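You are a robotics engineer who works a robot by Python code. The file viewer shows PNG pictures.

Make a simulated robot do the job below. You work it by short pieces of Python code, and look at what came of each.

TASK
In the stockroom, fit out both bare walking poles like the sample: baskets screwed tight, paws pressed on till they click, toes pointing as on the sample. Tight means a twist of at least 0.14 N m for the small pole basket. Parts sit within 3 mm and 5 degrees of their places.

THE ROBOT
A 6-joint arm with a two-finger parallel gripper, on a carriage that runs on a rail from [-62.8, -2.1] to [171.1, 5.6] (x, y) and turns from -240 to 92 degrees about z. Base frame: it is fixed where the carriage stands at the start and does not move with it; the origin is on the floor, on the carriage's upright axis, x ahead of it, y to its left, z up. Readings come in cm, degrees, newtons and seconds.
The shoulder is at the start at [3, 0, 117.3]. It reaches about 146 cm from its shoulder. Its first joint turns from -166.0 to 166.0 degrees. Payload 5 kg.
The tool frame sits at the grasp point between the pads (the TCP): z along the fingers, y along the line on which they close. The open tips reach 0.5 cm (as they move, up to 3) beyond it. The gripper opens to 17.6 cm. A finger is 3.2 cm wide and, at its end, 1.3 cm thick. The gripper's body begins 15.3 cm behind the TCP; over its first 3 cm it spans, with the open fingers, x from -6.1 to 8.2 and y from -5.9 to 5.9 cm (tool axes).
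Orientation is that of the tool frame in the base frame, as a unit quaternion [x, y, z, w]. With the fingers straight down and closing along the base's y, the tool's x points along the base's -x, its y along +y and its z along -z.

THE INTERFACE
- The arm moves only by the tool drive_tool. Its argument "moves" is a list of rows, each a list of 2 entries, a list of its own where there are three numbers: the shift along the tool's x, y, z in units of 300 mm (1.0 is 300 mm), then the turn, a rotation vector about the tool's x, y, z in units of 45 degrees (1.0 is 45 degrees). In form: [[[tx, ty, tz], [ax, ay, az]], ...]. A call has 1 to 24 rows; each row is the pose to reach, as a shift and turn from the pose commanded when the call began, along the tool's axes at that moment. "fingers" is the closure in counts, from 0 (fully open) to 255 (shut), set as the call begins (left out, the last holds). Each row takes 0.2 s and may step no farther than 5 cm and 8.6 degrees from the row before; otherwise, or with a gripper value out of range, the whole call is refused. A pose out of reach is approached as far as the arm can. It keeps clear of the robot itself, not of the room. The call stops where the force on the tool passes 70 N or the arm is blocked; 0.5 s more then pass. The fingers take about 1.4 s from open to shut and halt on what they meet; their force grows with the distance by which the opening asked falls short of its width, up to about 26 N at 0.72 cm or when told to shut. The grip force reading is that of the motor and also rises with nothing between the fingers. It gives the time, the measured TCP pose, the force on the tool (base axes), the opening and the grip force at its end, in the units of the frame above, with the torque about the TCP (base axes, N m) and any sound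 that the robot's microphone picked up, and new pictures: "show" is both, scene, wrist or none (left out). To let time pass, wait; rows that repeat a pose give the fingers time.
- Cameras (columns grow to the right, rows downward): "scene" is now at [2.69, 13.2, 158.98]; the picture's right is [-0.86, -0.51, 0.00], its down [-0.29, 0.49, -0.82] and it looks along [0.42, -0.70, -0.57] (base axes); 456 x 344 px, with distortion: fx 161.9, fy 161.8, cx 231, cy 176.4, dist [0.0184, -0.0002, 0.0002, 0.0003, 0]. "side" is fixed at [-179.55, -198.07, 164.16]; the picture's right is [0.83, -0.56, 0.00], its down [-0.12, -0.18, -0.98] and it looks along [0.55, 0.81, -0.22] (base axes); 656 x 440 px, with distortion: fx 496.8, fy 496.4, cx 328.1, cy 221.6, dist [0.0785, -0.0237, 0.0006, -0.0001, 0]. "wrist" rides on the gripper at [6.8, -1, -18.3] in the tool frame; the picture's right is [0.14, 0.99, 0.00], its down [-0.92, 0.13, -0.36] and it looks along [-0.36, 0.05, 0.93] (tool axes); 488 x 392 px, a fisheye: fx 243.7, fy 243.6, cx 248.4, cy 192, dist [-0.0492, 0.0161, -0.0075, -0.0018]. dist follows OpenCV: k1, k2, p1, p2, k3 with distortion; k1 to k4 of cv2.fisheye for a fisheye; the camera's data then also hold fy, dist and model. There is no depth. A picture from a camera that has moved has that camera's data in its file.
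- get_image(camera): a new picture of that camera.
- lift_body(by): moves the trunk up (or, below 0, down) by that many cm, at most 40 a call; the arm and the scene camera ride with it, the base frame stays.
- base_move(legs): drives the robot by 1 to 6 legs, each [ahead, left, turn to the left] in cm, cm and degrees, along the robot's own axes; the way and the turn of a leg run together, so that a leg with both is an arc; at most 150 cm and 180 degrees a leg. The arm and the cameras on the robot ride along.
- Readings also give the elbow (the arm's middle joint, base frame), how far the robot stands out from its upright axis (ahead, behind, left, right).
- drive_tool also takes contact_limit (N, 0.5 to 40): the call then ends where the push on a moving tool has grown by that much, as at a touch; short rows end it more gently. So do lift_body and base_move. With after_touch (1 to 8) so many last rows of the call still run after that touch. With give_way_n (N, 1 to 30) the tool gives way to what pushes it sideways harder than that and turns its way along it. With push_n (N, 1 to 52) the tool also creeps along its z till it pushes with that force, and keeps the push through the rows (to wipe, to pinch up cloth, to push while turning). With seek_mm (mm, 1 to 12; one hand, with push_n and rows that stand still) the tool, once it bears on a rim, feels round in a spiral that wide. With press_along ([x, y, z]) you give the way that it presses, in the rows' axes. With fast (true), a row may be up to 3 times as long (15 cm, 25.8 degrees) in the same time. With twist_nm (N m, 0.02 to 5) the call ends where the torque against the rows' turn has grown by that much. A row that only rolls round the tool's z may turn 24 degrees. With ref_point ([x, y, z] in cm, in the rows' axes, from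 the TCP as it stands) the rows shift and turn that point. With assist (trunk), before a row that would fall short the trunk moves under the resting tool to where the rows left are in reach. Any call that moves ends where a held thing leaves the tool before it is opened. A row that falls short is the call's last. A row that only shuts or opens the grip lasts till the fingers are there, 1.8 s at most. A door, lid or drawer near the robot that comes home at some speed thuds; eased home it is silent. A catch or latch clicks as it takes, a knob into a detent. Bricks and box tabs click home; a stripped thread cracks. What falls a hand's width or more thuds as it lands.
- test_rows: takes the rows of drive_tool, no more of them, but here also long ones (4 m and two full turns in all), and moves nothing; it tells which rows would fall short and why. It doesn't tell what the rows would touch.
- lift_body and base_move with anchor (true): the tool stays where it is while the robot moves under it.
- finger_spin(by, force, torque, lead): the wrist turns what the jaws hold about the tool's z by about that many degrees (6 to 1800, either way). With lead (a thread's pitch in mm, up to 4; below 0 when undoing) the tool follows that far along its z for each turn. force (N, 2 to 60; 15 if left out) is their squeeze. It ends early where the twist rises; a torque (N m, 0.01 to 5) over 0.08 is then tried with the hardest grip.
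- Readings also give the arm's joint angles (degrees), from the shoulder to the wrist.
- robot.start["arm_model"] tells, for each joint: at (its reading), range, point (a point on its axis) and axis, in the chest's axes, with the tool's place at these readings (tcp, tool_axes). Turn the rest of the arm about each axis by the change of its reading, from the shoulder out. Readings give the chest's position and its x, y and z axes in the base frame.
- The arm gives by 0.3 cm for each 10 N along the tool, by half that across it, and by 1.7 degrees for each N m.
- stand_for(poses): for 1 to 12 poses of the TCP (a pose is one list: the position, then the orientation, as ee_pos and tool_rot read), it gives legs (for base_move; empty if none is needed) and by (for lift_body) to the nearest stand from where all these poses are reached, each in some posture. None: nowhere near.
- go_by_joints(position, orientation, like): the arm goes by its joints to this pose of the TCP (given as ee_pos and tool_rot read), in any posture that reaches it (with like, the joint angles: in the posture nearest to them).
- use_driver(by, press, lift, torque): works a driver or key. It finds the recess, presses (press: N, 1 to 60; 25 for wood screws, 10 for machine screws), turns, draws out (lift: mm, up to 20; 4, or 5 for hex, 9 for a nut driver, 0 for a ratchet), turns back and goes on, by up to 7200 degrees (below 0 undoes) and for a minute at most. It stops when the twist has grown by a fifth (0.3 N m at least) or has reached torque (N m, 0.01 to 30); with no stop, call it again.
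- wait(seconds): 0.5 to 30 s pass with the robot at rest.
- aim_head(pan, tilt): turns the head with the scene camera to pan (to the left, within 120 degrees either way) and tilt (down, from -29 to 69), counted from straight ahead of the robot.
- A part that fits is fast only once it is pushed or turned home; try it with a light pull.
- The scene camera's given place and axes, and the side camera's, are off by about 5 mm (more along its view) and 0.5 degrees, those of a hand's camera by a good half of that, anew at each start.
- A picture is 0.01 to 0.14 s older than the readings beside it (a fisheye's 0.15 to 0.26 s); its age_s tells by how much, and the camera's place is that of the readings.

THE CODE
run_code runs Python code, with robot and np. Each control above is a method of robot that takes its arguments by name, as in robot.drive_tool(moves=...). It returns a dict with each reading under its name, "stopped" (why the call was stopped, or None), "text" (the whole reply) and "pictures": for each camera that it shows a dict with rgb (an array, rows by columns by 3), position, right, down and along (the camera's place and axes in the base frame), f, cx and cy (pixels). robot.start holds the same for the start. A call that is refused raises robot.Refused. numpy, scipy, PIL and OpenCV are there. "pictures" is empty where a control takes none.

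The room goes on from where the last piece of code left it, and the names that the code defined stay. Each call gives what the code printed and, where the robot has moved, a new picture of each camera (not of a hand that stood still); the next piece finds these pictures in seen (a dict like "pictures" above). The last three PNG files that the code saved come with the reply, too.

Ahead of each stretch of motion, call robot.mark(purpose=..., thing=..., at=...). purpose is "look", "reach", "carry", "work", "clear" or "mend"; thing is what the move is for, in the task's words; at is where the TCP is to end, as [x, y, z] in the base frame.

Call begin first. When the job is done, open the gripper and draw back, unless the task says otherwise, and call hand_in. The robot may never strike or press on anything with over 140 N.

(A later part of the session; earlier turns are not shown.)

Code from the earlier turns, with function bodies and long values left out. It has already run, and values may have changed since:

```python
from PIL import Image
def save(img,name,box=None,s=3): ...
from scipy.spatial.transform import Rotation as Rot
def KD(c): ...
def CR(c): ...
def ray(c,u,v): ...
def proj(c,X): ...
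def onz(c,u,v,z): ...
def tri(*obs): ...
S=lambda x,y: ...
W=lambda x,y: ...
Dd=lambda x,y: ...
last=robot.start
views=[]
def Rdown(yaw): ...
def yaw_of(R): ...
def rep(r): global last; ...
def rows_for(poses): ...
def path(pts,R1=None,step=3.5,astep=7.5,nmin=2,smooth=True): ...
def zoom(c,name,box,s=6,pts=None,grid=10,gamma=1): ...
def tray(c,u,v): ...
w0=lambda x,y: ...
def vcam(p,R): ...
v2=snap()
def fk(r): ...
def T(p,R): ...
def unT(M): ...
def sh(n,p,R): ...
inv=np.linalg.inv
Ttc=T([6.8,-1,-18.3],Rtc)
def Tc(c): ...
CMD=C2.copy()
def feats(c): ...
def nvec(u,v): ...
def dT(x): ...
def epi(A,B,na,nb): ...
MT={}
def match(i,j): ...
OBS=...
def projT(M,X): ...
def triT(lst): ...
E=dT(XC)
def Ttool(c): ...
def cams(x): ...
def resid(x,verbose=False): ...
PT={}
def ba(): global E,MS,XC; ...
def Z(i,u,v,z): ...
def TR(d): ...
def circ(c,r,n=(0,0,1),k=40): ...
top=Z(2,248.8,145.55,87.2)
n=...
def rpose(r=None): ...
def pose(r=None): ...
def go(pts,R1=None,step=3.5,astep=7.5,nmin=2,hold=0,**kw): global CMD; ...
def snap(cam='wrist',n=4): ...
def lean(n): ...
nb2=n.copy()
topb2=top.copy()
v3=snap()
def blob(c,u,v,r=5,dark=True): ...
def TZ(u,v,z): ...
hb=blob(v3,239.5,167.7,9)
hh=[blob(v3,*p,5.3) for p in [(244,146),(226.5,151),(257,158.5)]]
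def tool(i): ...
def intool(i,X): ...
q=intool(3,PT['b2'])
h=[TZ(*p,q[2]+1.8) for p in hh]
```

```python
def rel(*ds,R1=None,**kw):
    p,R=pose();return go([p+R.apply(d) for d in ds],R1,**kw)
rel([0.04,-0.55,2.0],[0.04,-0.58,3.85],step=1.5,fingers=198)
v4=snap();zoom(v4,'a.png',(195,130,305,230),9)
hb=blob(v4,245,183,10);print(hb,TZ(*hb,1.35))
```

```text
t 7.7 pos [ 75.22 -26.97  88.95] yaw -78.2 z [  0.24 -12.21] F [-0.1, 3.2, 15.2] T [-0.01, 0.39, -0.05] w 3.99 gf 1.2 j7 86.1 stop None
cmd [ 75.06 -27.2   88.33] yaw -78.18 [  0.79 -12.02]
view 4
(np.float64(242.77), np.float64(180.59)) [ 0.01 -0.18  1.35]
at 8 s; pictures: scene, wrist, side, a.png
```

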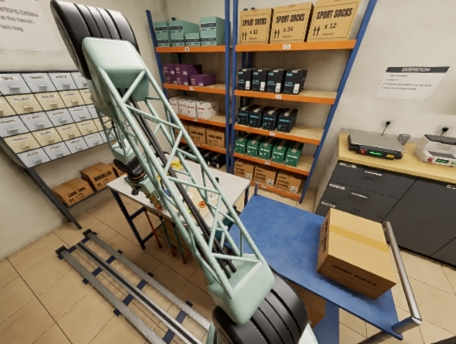

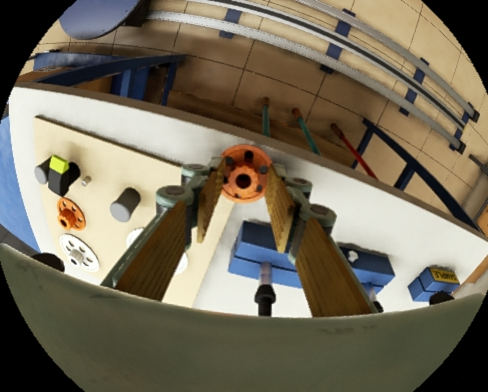

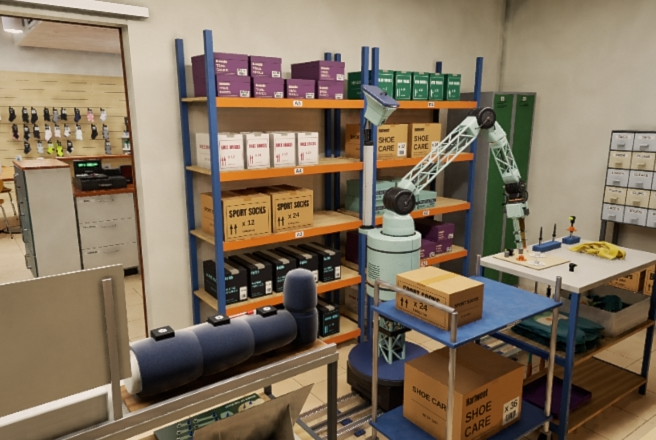

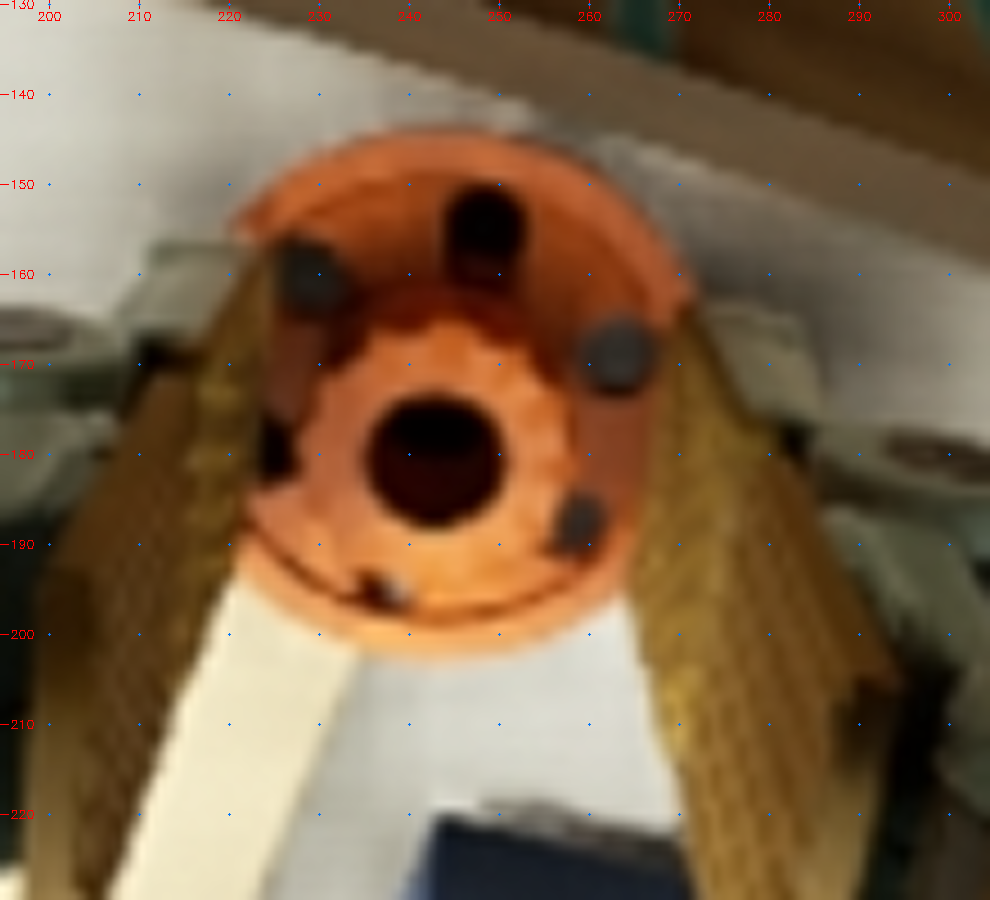

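```python
r=rel([0,-0.08,-0.63],nmin=1)
if abs(r['force'][2])<2:
    rel([0,0,0],nmin=1,fingers=255)
v5=snap();zoom(v5,'a.png',(195,130,305,230),9)
hb=blob(v5,244,181,10);print(hb,TZ(*hb,1.7))
```

```text
t 8.3 pos [ 75.09 -27.02  88.9 ] yaw -78.1 z [  0.47 -12.11] F [0.6, 0.2, 1.6] T [0.01, 0.04, 0.02] w 3.97 gf 0.0 j7 86.1 stop None
cmd [ 74.97 -27.09  88.95] yaw -78.18 [  0.79 -12.02]
t 9.4 pos [ 75.08 -27.    88.85] yaw -78.1 z [  0.54 -12.02] F [-0.9, -0.9, 0.6] T [0.0, -0.01, -0.01] w 2.62 gf 25.8 j7 86.0 stop None
cmd [ 74.97 -27.09  88.95] yaw -78.18 [  0.79 -12.02]
view 5
(np.float64(245.05), np.float64(181.72)) [-0.18  0.04  1.7 ]
at 9 s; pictures: scene, wrist, side, a.png
```

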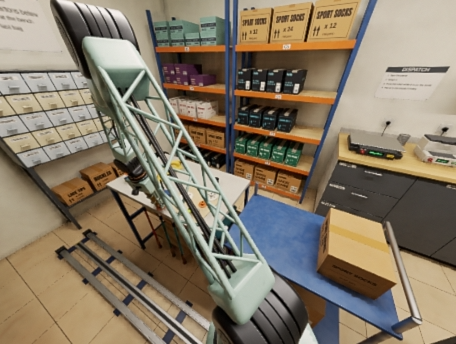

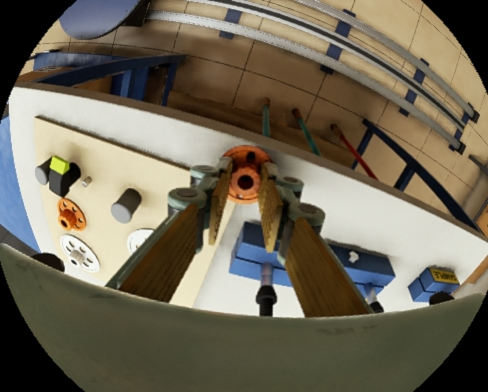

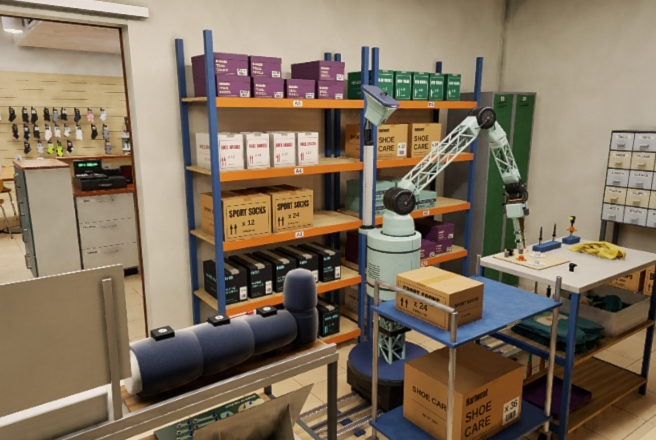

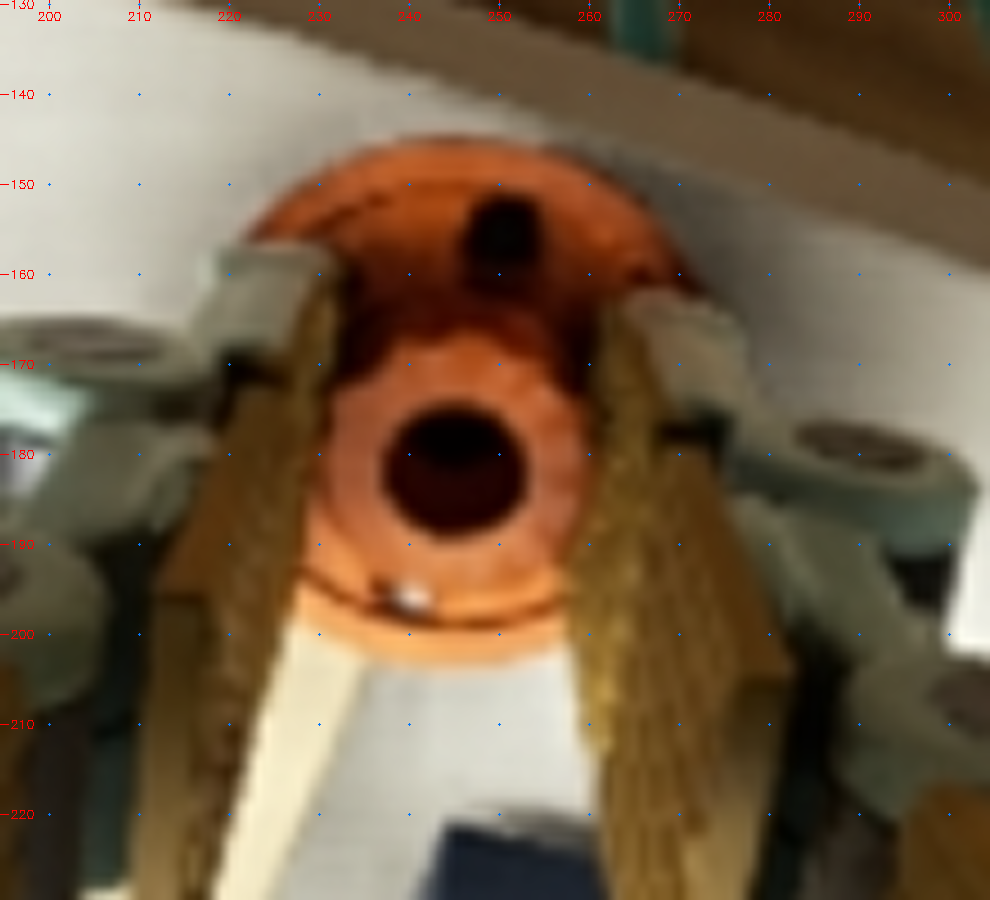

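```python
robot.mark(purpose='carry',thing='small pole basket',at=[80.8,-35.65,98])
go([[75.6,-27.5,106]  ,[80.6,-35.65,106]],Rdown(-15))
v6=snap();zoom(v6,'a.png',(185,110,315,240),8)
hb=blob(v6,244,181,10);print(hb,TZ(*hb,1.7))
zoom(v6,'b.png',(195,210,295,325),8)
sh('cam',*unT(Ttool(v6)))
print(match(2,6),match(1,6),match(3,4),match(3,6))
```

```text
t 12.1 pos [ 80.51 -35.65 105.97] yaw -15.1 z [-0.11  0.02] F [0.2, -0.6, -0.5] T [-0.04, 0.02, 0.03] w 2.62 gf 25.7 j7 -9.6 stop None
cmd [ 80.6  -35.65 106.  ] yaw -15.00 [0. 0.]
view 6
(np.float64(241.84), np.float64(182.55)) [-0.3  -0.22  1.7 ]
cam [ 80.76 -35.48 105.82] yaw -15.05 [-0.02  0.06]
(np.int64(35), np.float64(0.6061834036111873)) (np.int64(192), np.float64(1.0696346614174468)) (np.int64(287), np.float64(0.7750140539858529)) (np.int64(9), np.float64(1.1634431494306894))
at 12 s; pictures: scene, wrist, side, a.png, b.png
```

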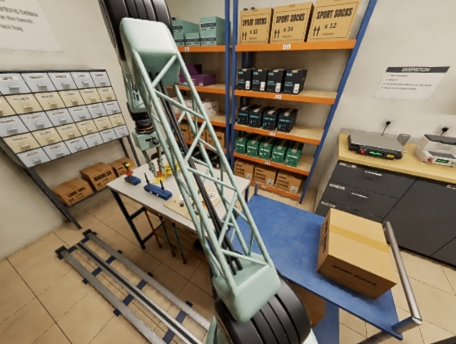

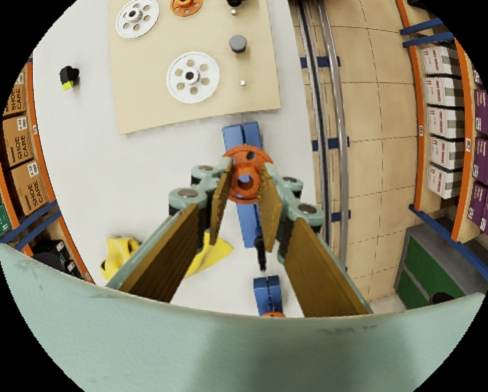

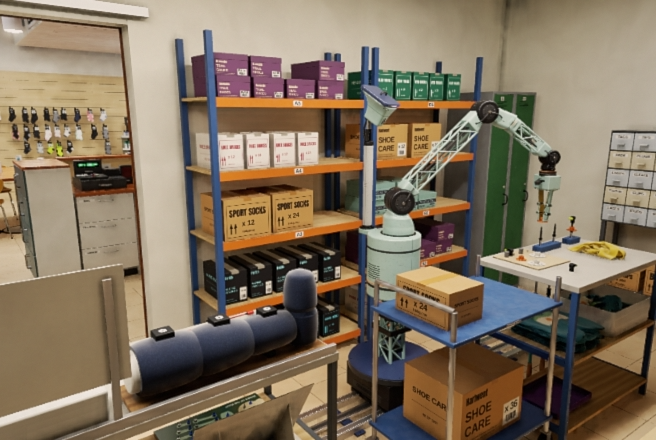

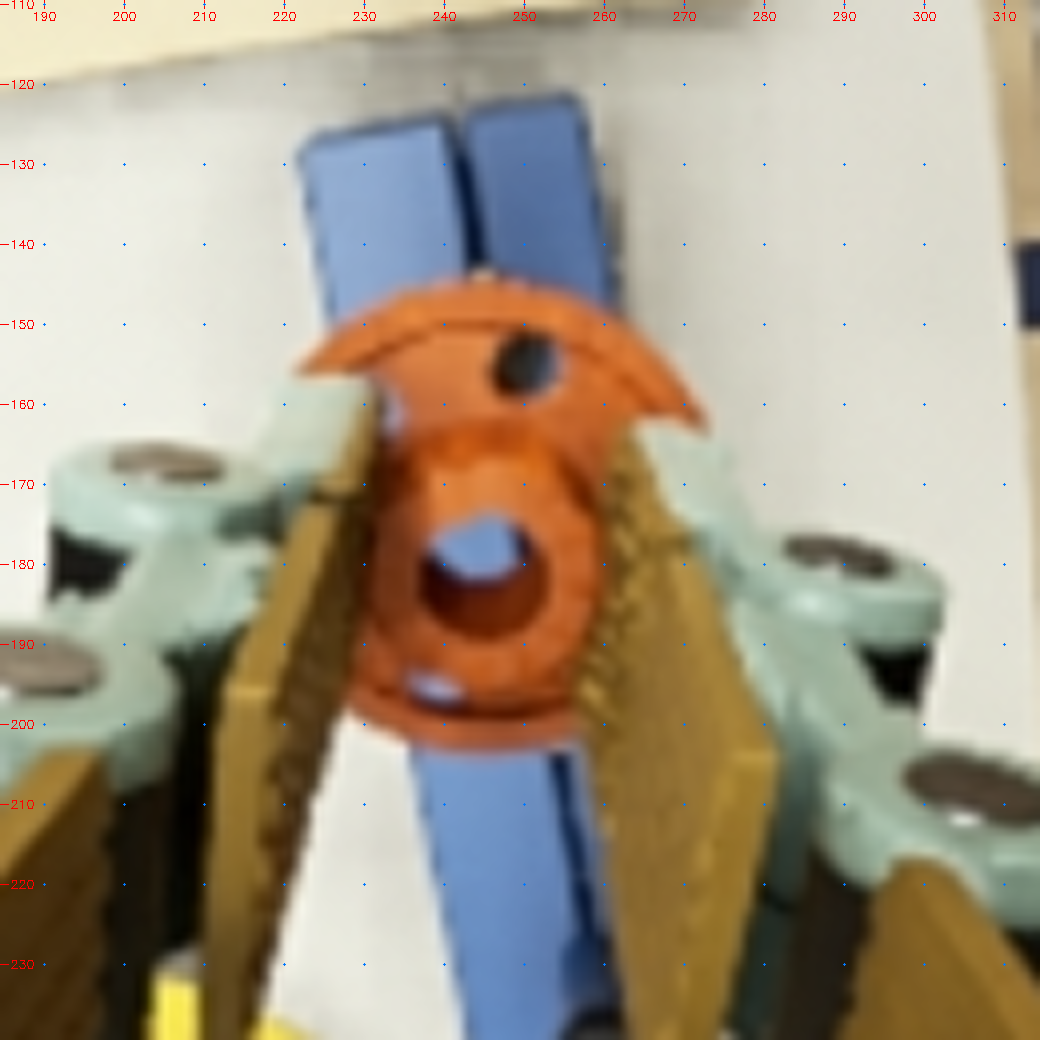

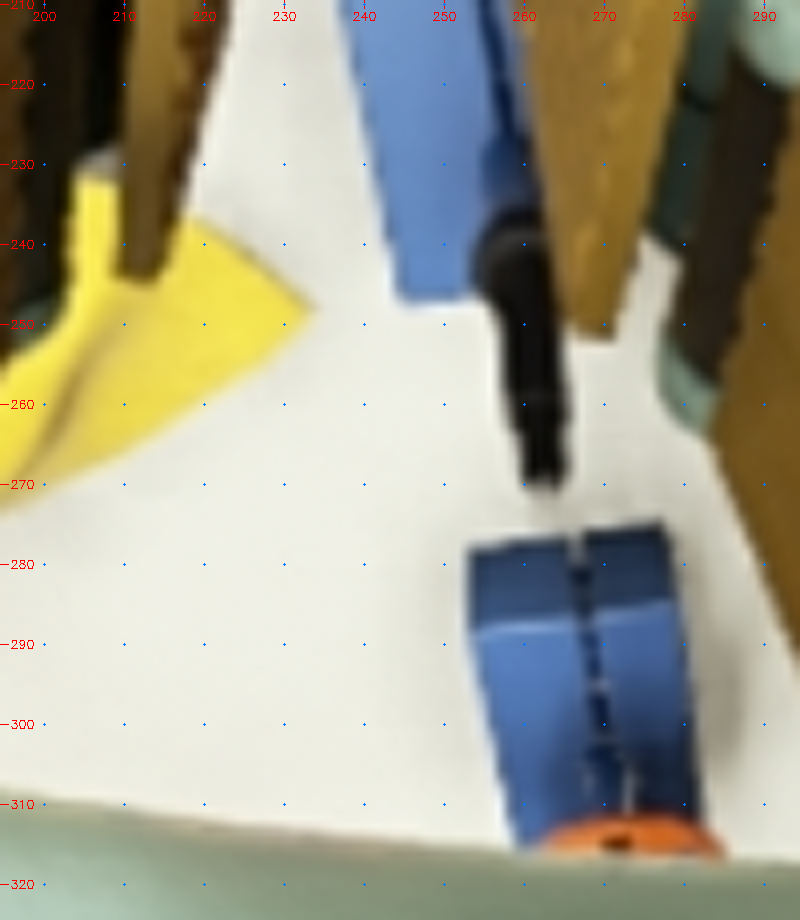

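```python
zoom(v6,'a.png',(110,0,290,140),6)
zoom(v4,'b.png',(25,145,160,280),7)
zoom(v4,'c.png',(215,205,400,320),6,gamma=.6)
```

```text
at 12 s; pictures: a.png, b.png, c.png
```

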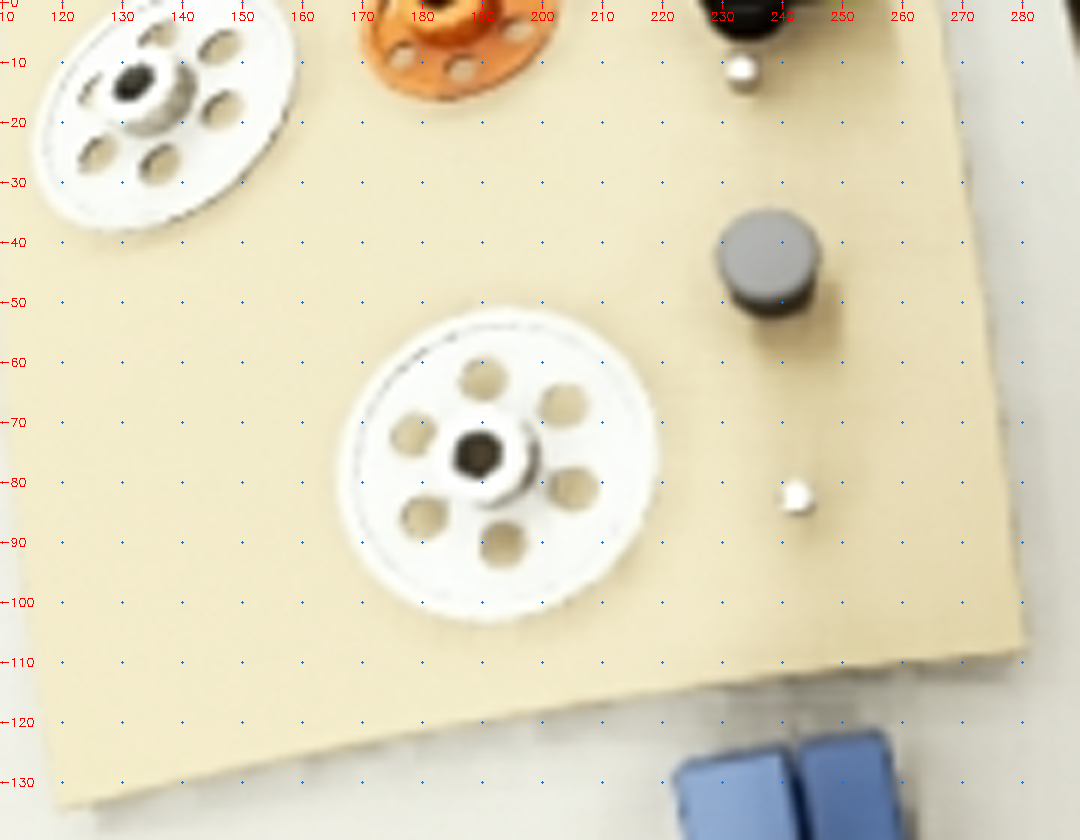

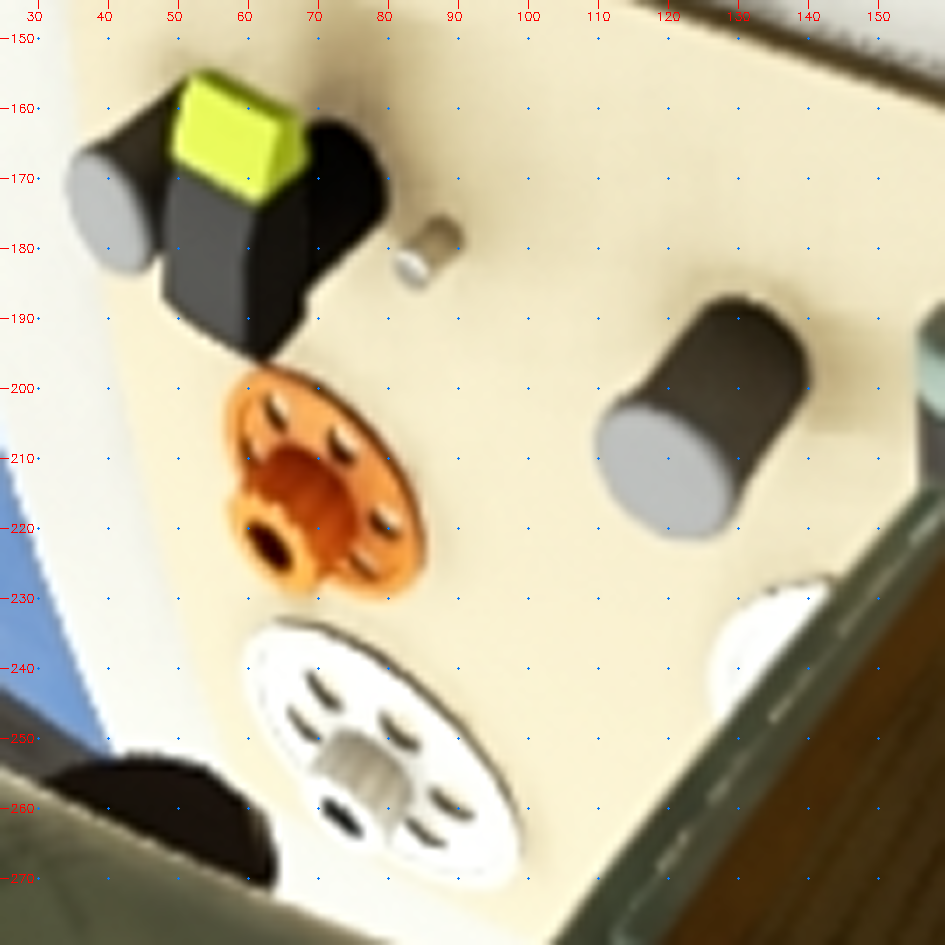

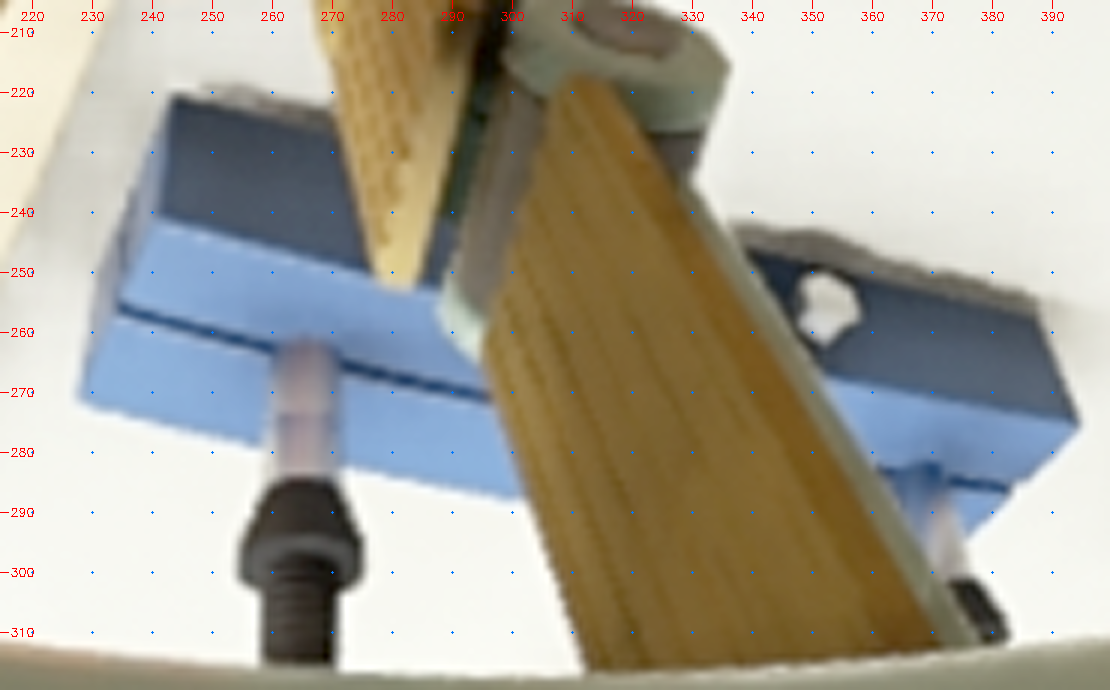

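```python
def add(i,**k):
    for n,uv in k.items(): OBS.setdefault(n,{})[i]=uv
add(6,w1=(131.9,13.4),w2=(189.3,75.3),cap2=(237.7,42.2),peg1=(233.2,11.2),slot=(241.4,125.2),hc=(222.3,128),p2tip=(262.6,270.2),p2col=(259.4,242.3),hfar=(244.5,247.6),sc1=(253.2,288.5),sc2=(278.8,284.5))
add(4,b1=(62.8,222.4),w1=(73.6,261.4),cap1=(40.2,174.4),cap2=(119.5,212),peg1=(83.6,182.7),b2=(242.77,180.59),slot=(234.2,255.7),hc=(227.8,271.6),p1col=(264.7,298.8),p1foot=(265.4,263.9),b2h1=(248.4,154.8),b2h3=(263,169.1))
add(2,p2tip=(359.5,269),sc1=(383,257.3),sc2=(395.5,235.8))
ba()
for z in (99,99.3,99.6): print(Z(2,266.3,245,z))
for i in (4,6): sh('tool%d'%i,*unT(tool(i)))
print(intool(4,PT['b2']),intool(4,PT['b2h1']))
print(intool(6,PT['p1col']),intool(6,np.r_[PT['p1col'][:2],99.3]),intool(6,PT['p1foot']))
print(projT(MS[6],[PT['p1foot'],PT['p1col']]))
print(TZ(245.05,181.5,1.7),TZ(244.5,174.8,4.2),TZ(245.2,174.0,3.7))
```

```text
[ 0.32  0.32  0.3   0.25  0.12 -0.1   2.55  1.5 ] [0.06 0.1  0.21 0.14 0.14 0.14 0.24 0.02]
[[ 0.   -0.02  0.01 -0.04 -0.09 -0.01]
 [ 0.01  0.04  0.01  0.67 -0.19 -0.35]
 [ 0.02 -0.12  0.06 -0.36  0.04 -0.53]
 [-0.06  0.12 -0.04  0.21  0.18  0.41]
 [ 0.16 -0.03  0.06 -0.01  0.09  0.05]
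 [ 0.    0.   -0.    0.    0.   -0.  ]
 [-0.06 -0.09 -0.13  0.05  0.19  0.33]]
b1 [ 54.39 -42.08  87.75] [-0.08 -0.07  0.22 -0.02 -0.05 -0.03 -0.24  0.04  0.28  0.15]
w1 [ 54.3  -51.07  87.77] [ 0.08  0.05 -0.23  0.19  0.21  0.06  0.13 -0.06 -0.03 -0.14 -0.28 -0.24]
w2 [ 68.43 -42.41  87.76] [ 0.06 -0.15  0.28  0.18 -0.34 -0.04]
cap1 [ 52.17 -34.52  88.52] [-0.14 -0.1   0.29 -0.07  0.08 -0.04 -0.12 -0.05 -0.    0.32]
cap2 [ 64.6  -34.66  88.51] [ 0.06  0.15  0.25 -0.1   0.03 -0.07 -0.55 -0.09 -0.19 -0.4 ]
peg1 [ 58.34 -34.63  86.54] [ 0.33 -0.46  0.21  0.36  0.02  0.27 -0.12  0.03 -0.07 -0.13]
b2 [ 75.34 -27.39  87.27] [-0.06  0.03 -0.12 -0.13  0.03  0.01  0.12  0.  ]
b2h1 [ 75.17 -25.94  85.11] [-0.06 -0.01  0.03 -0.06  0.07  0.09]
b2h2 [ 73.64 -27.01  85.29] [-0.16 -0.07  0.25  0.1 ]
b2h3 [ 76.88 -26.71  85.28] [-0.2  -0.04  0.14  0.05  0.18  0.01]
p1col [ 80.75 -35.59  92.57] [-0.07 -0.01  0.13  0.02 -0.04 -0.  ]
p1foot [ 80.78 -35.71  88.  ] [-0.29 -0.03  0.38 -0.02  0.    0.08]
slot [ 77.27 -35.67  88.11] [ 0.28 -0.06  0.26  0.15 -0.15 -0.34 -0.19 -0.02]
hc [ 77.36 -38.49  88.18] [ 0.4   0.19 -0.16 -0.2   0.08  0.1  -0.57 -0.04]
p2tip [ 94.41 -35.    99.57] [-0.02 -0.1   0.08  0.04]
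sc1 [108.33 -37.54  88.3 ] [ 0.    0.02 -0.02 -0.01]
sc2 [108.22 -32.39  88.08] [ 0.    0.01 -0.01 -0.  ]
0 1 55 0.15; 1 2 25 0.21; 2 3 118 0.18; 2 6 35 0.21; 1 6 192 0.26; 3 4 287 0.19; 3 6 9 0.19; ft [ 0.24  0.1  -0.17  0.02  0.07  0.01 -0.22  0.08]
[ 80.75 -35.61  99.  ]
[ 80.65 -35.43  99.3 ]
[ 80.56 -35.26  99.6 ]
tool4 [ 75.49 -27.07  88.61] yaw -78.32 [  0.45 -12.15]
tool6 [ 80.61 -35.45 105.9 ] yaw -15.29 [-0.04  0.36]
[ 0.   -0.17  1.38] [1.88 0.04 3.18]
[-0.2  -0.18 13.32] [-0.18 -0.14  6.6 ] [-0.27 -0.32 17.89]
[[244.02 147.75]
 [244.54 153.65]]
[-0.16  0.04  1.7 ] [-0.33 -0.03  4.2 ] [-0.09  0.01  3.7 ]
at 12 s; pictures: none, as the robot has not moved
```

```python
r=rel([-0.07,-0.13,1.2],[-0.07,-0.13,9.6],step=1.0,contact_limit=4)
print(r['text'])
v7=snap();zoom(v7,'a.png',(185,110,315,240),8)
```

```text
t 14.4 pos [ 80.52 -35.71 102.69] yaw -15.2 z [-0.11  0.02] F [-1.3, 2.7, 1.0] T [0.1, 0.01, -0.01] w 2.62 gf 25.1 j7 -9.6 stop stopped in row 6: the force on the tool changed by as much as was asked; the commanded pose now lies on the row's line, as far along as the tool got
cmd [ 80.52 -35.71 102.69] yaw -15.17 [-0.11  0.02]
time: 14.4
ee_pos: [80.52, -35.71, 102.69]
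tool_rot: [0.132, 0.991, 0.0, -0.001]
force: [-1.3, 2.7, 1.0]
ft_torque: [0.1, 0.01, -0.01]
gripper_width: 2.62
grip_force: 25.1
joint angles: [24.7, 41.8, 0.0, 88.2, 0.0, 50.1, -9.6]
elbow: [45.53, -19.47, 163.0]
joints allow a turn about the tool's z of: [180.0, -160.0]
trunk travel left (down, up): [-14.0, 21.0]
robot x, y, heading: [-0.11, -0.22, 0.0]
stands out: [194.5, 86.2, 34.7, 42.5]
chest position: [-0.08, 0.03, 117.31]
chest axes: [[1.0, 0.0, 0.0001], [0.0, 1.0, -0.0001], [-0.0001, 0.0001, 1.0]]
head pan, tilt: [-59.0, 35.0]
stopped in row 6: the force on the tool changed by as much as was asked; the commanded pose now lies on the row's line, as far along as the tool got
view 7
at 14 s; pictures: scene, wrist, side, a.png
```

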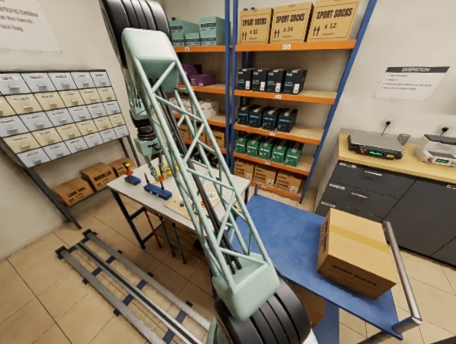

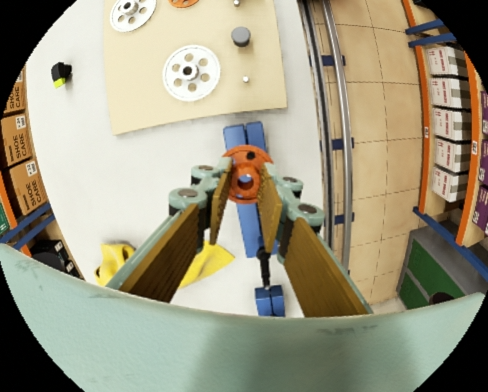

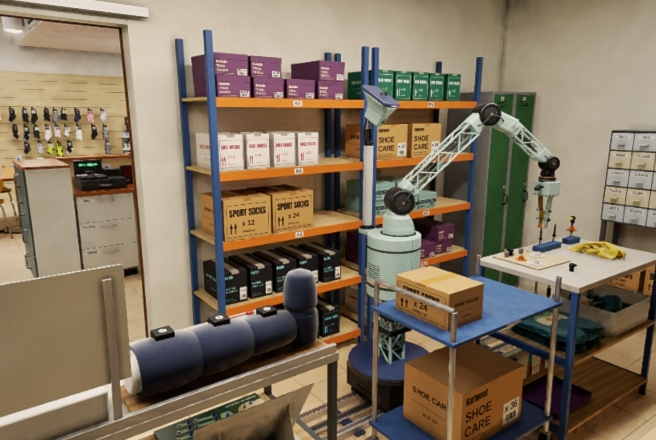

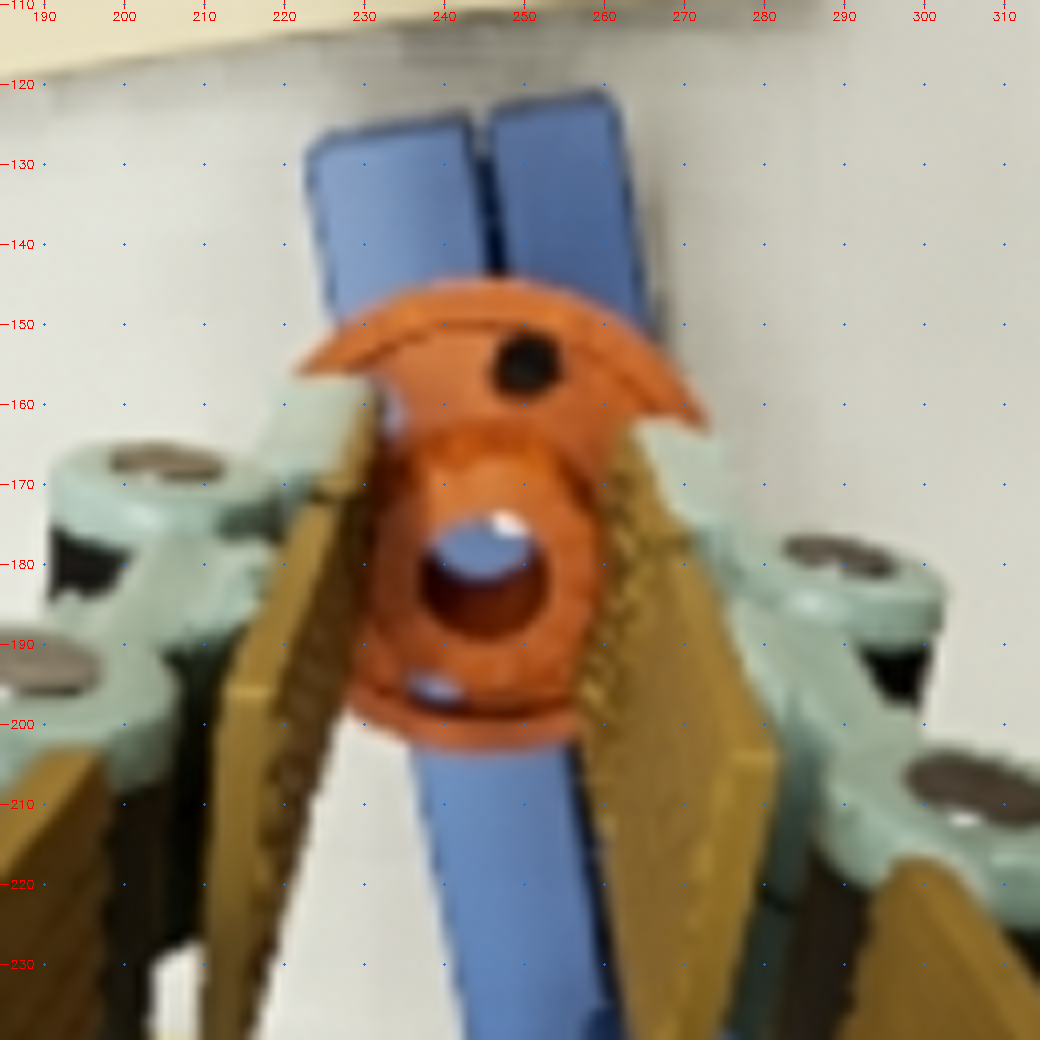

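```python
CMD=T([80.634,-35.794,102.7],Rdown(-15))
def go(pts,R1=None,step=3.5,astep=7.5,nmin=2,hold=0,**kw):
    global CMD
    p0=pose();ps=path(pts,R1,step,astep,nmin); ps+=[ps[-1]]*hold
    r=rep(robot.drive_tool(moves=rows_for(ps),**kw))
    CMD=T(*ps[-1]);p,R=rpose(r)
    if 'push_n' in kw or 'give_way_n' in kw: CMD=T(p,R)
    elif r['stopped']:
        best=None
        for (a,Ra),(b,Rb) in zip([p0]+ps[:-1],ps):
            for t in np.linspace(0,1,41):
                q=a+(b-a)*t;Q=Ra*Rot.from_rotvec((Ra.inv()*Rb).as_rotvec()*t)
                d=np.linalg.norm(q-p)+.1*np.degrees((Q.inv()*R).magnitude())
                if best is None or d<best[0]: best=(d,q,Q)
        CMD=T(*best[1:])
    sh('cmd',*unT(CMD));print('  F tool',R.inv().apply(r['force']))
    return r
print(TZ(247.6,174.2,3.5))
r=rel([0.12,0.2,0.3],[0.12,0.2,6.3],step=1.0,contact_limit=5)
v8=snap();zoom(v8,'a.png',(185,110,315,240),8)
```

```text
[-0.02  0.23  3.5 ]
t 16.1 pos [ 80.56 -35.63 100.99] yaw -15.2 z [-0.02 -0.11] F [-0.3, 0.7, 0.3] T [-0.01, -0.02, 0.03] w 2.62 gf 26.2 j7 -9.4 stop stopped in row 4: the force on the tool changed by as much as was asked; the commanded pose now lies on the row's line, as far along as the tool got
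cmd [ 80.57 -35.57 101.  ] yaw -15.00 [0. 0.]
  F tool [ 0.47  0.6  -0.3 ]
view 8
at 16 s; pictures: scene, wrist, side, a.png
```

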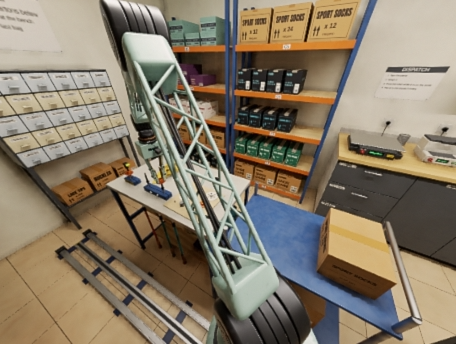

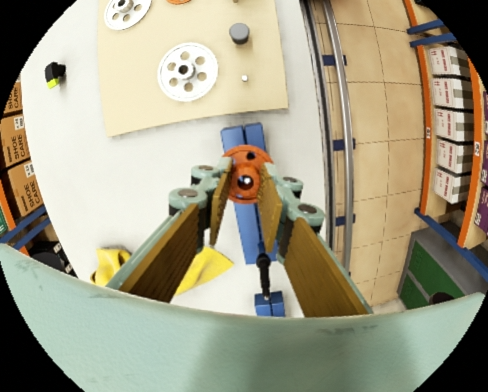

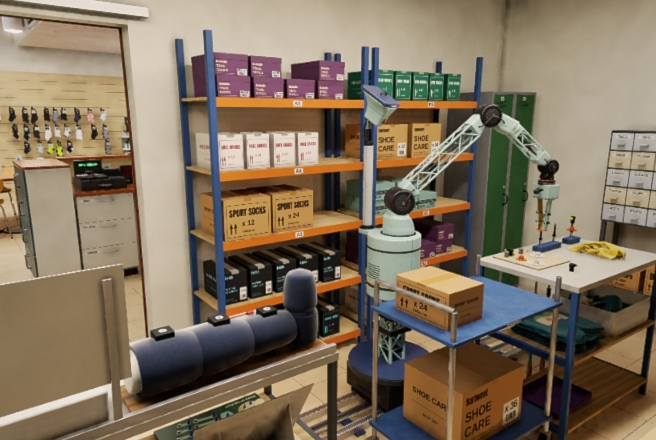

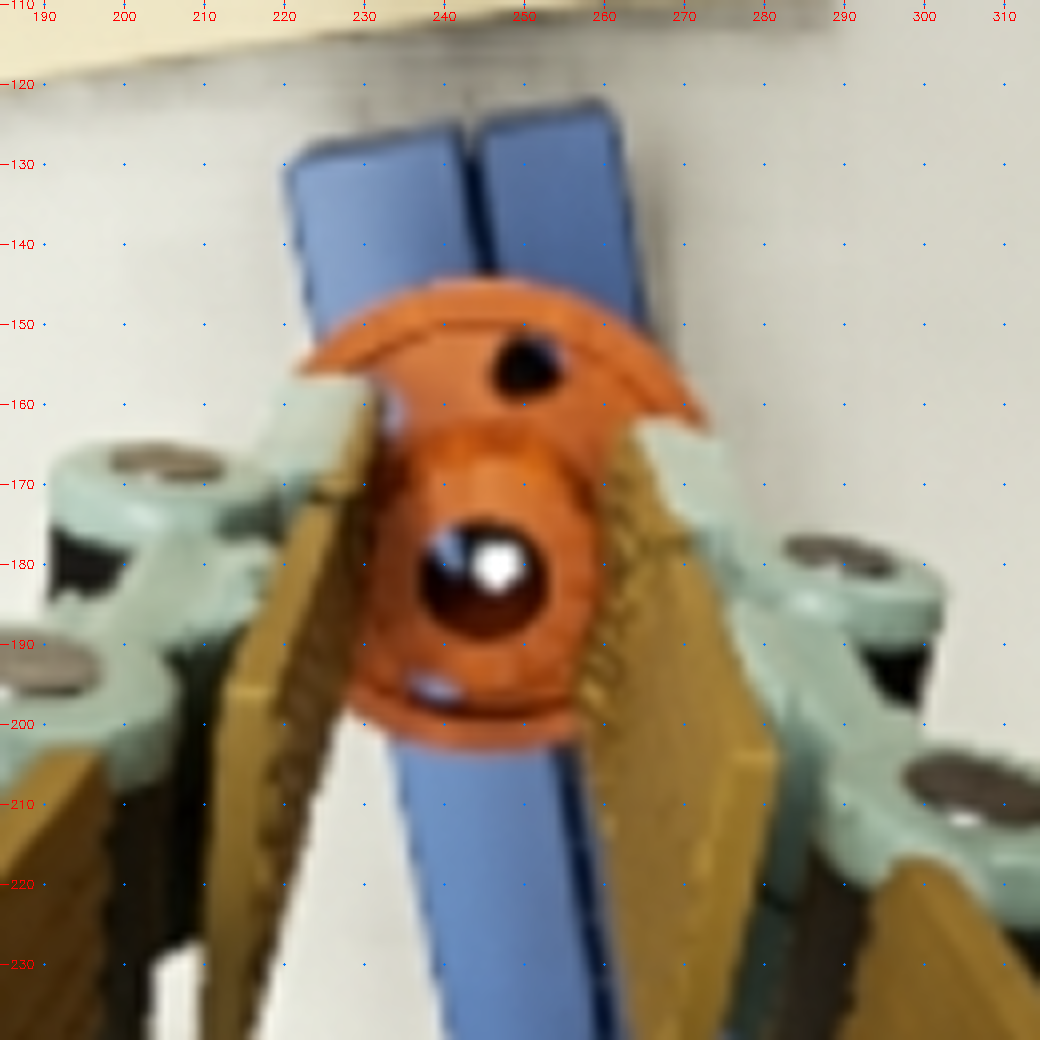

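```python
tp=blob(v8,246.6,180.2,5,False);print(tp,TZ(*tp,1.8))
r=rel([0.03,0.14,0.3],[0.03,0.14,4.6],step=1.0,contact_limit=7)
v9=snap();zoom(v9,'a.png',(185,110,315,240),8)
```

```text
(np.float64(246.73), np.float64(180.21)) [-0.06  0.17  1.8 ]
t 17.1 pos [ 80.56 -35.62 100.99] yaw -15.2 z [-0.13 -0.1 ] F [0.1, 0.7, 0.6] T [0.01, 0.01, 0.0] w 2.62 gf 26.0 j7 -9.4 stop stopped in row 2: the force on the tool changed by as much as was asked; the commanded pose now lies on the row's line, as far along as the tool got
cmd [ 80.57 -35.57 101.  ] yaw -15.00 [0. 0.]
  F tool [ 0.09  0.7  -0.6 ]
view 9
at 17 s; pictures: scene, wrist, side, a.png
```

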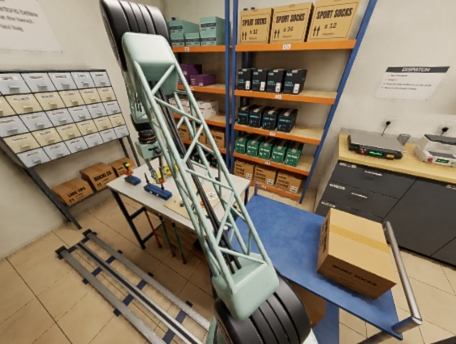

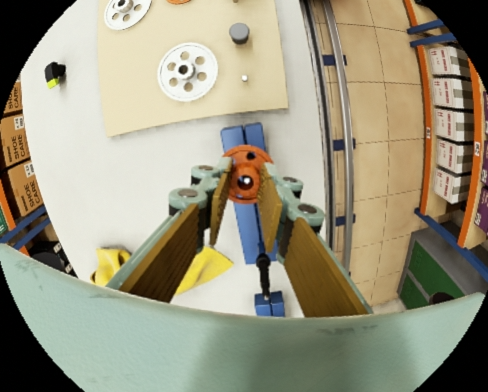

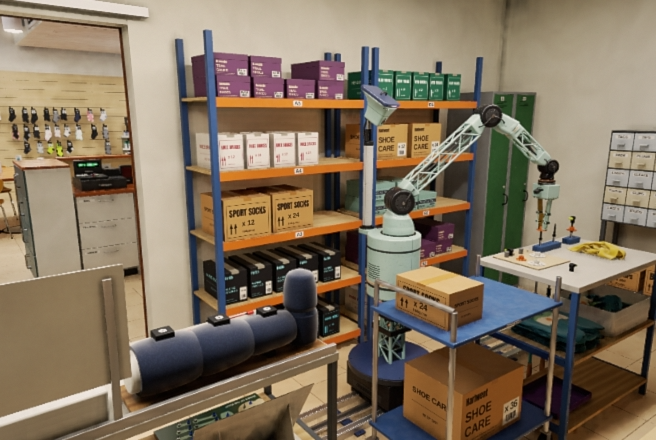

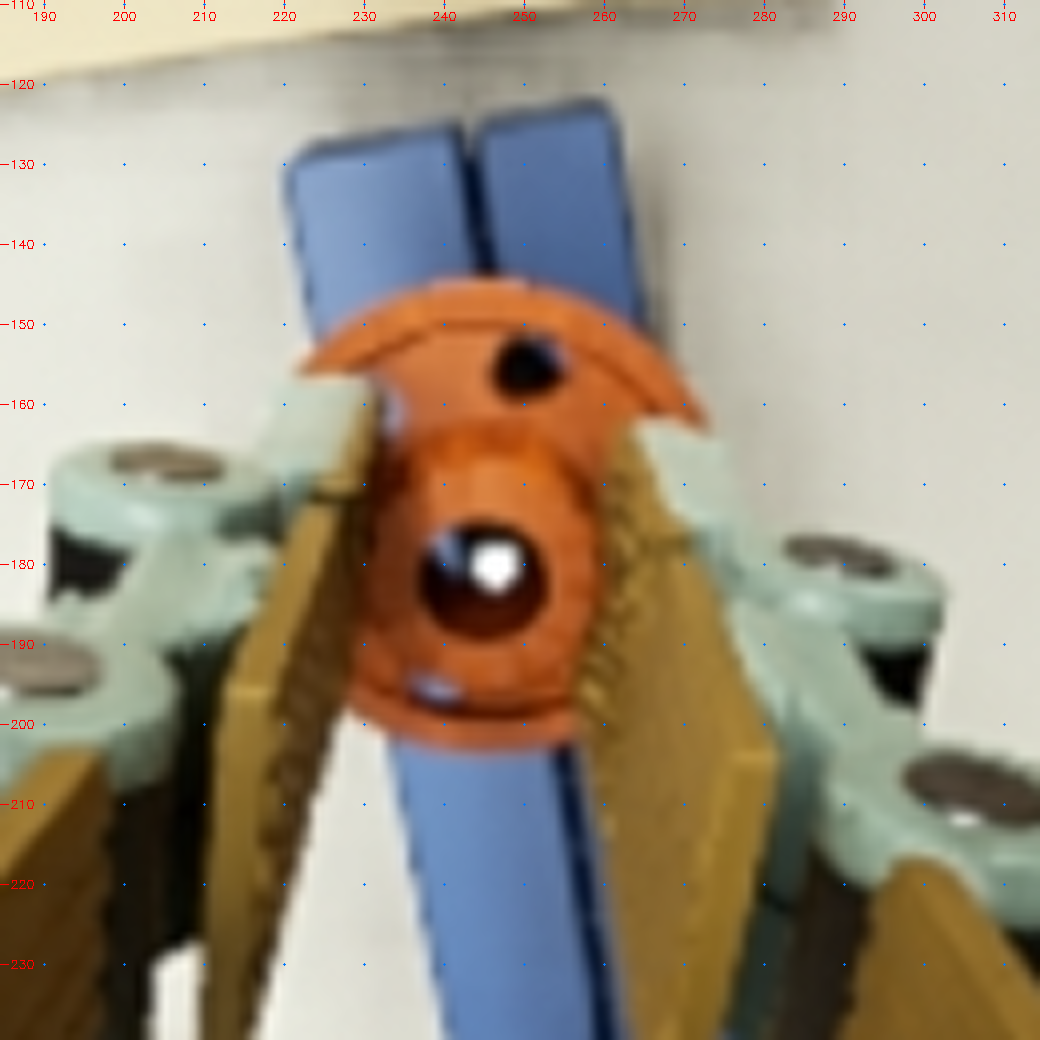

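```python
r=rel([0.03,0.19,-0.08],nmin=1)
v10=snap();tp=blob(v10,245.5,180,5,False);q=TZ(*tp,1.88);print(tp,q)
if abs(q[1])<0.07:
    r=rel([0,0,4.7],step=1.0,contact_limit=6)
    v10=snap()
zoom(v10,'a.png',(185,110,315,240),8)
```

```text
t 17.7 pos [ 80.63 -35.27 101.1 ] yaw -15.1 z [-0.02 -0.11] F [-0.2, 0.4, 0.1] T [-0.04, -0.05, 0.01] w 2.62 gf 25.1 j7 -9.1 stop None
cmd [ 80.59 -35.38 101.08] yaw -15.00 [0. 0.]
  F tool [ 0.3   0.33 -0.1 ]
view 10
(np.float64(245.04), np.float64(180.2)) [-0.1   0.03  1.88]
t 18.6 pos [ 80.75 -35.32 100.95] yaw -15.1 z [0. 0.] F [0.2, -0.7, 0.6] T [0.0, 0.01, 0.0] w 2.62 gf 25.6 j7 -9.2 stop stopped in row 2: the force on the tool changed by as much as was asked; the commanded pose now lies on the row's line, as far along as the tool got
cmd [ 80.59 -35.38 100.95] yaw -15.00 [0. 0.]
  F tool [-0.38 -0.62 -0.6 ]
view 11
at 19 s; pictures: scene, wrist, side, a.png
```

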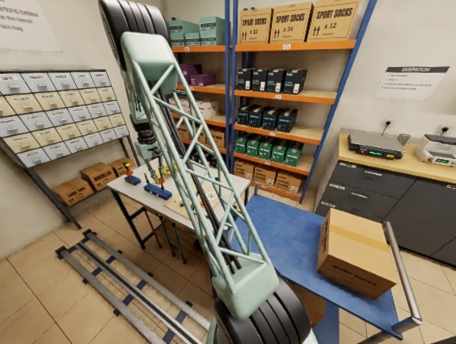

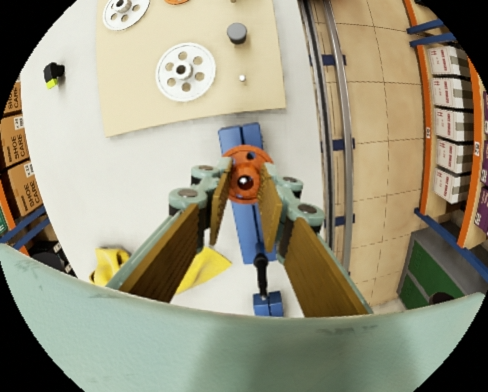

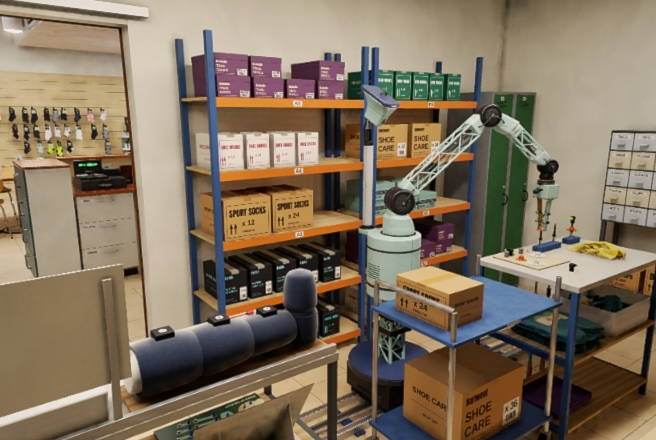

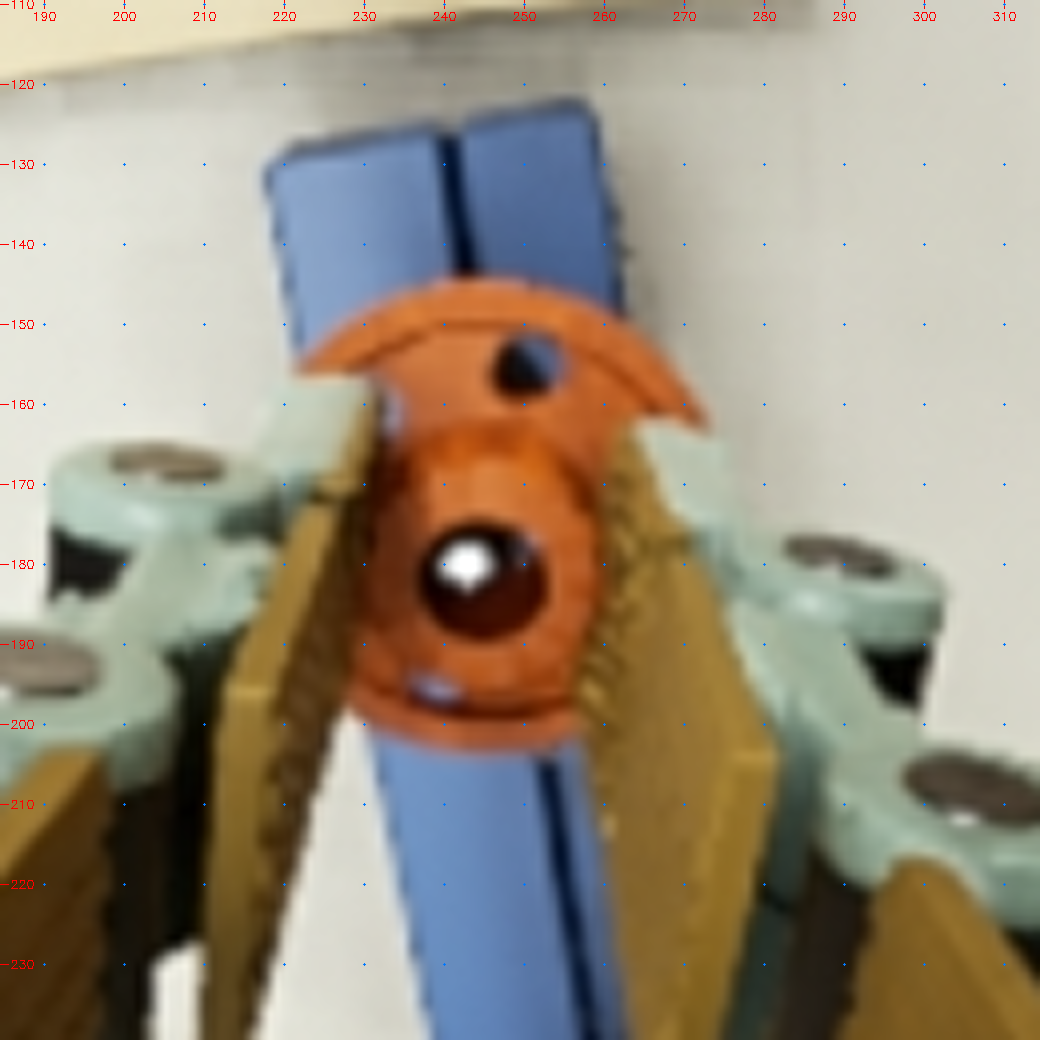

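```python
import time
print(blob(seen['wrist'],243.5,180,5,False))
for i in (8,9,10,11):
    c=views[i];tp=blob(c,245,180,5,False);print(i,tp,TZ(*tp,c['tcp'][2]-99.2),c['tcp'],unT(Ttool(c))[0],c['age_s'])
for i in range(3):
    c=robot.get_image(camera='wrist')['pictures']['wrist'];print(blob(c,243.5,180,5,False),c['age_s'],c['position'])
Image.fromarray(np.hstack([zoom(views[i],None,(230,165,260,195),12) for i in (9,10,11)])).save('a.png')
```

```text
(np.float64(242.79), np.float64(180.02))
8 (np.float64(246.73), np.float64(180.21)) [-0.05  0.17  1.79] [ 80.56 -35.63 100.99] [ 80.69 -35.5  100.82] 0.22
9 (np.float64(246.49), np.float64(180.25)) [-0.06  0.15  1.79] [ 80.56 -35.62 100.99] [ 80.7  -35.48 100.81] 0.226
10 (np.float64(245.04), np.float64(180.2)) [-0.11  0.03  1.9 ] [ 80.63 -35.27 101.1 ] [ 80.75 -35.19 100.85] 0.219
11 (np.float64(242.8), np.float64(180.01)) [-0.07 -0.17  1.75] [ 80.75 -35.32 100.95] [ 80.81 -35.21 100.67] 0.215
(np.float64(242.79), np.float64(180.01)) 0.215 [ 73.97 -34.42 118.97]
(np.float64(242.79), np.float64(180.01)) 0.215 [ 73.97 -34.42 118.97]
(np.float64(242.81), np.float64(180.01)) 0.215 [ 73.97 -34.42 118.97]
at 19 s; pictures: a.png
```

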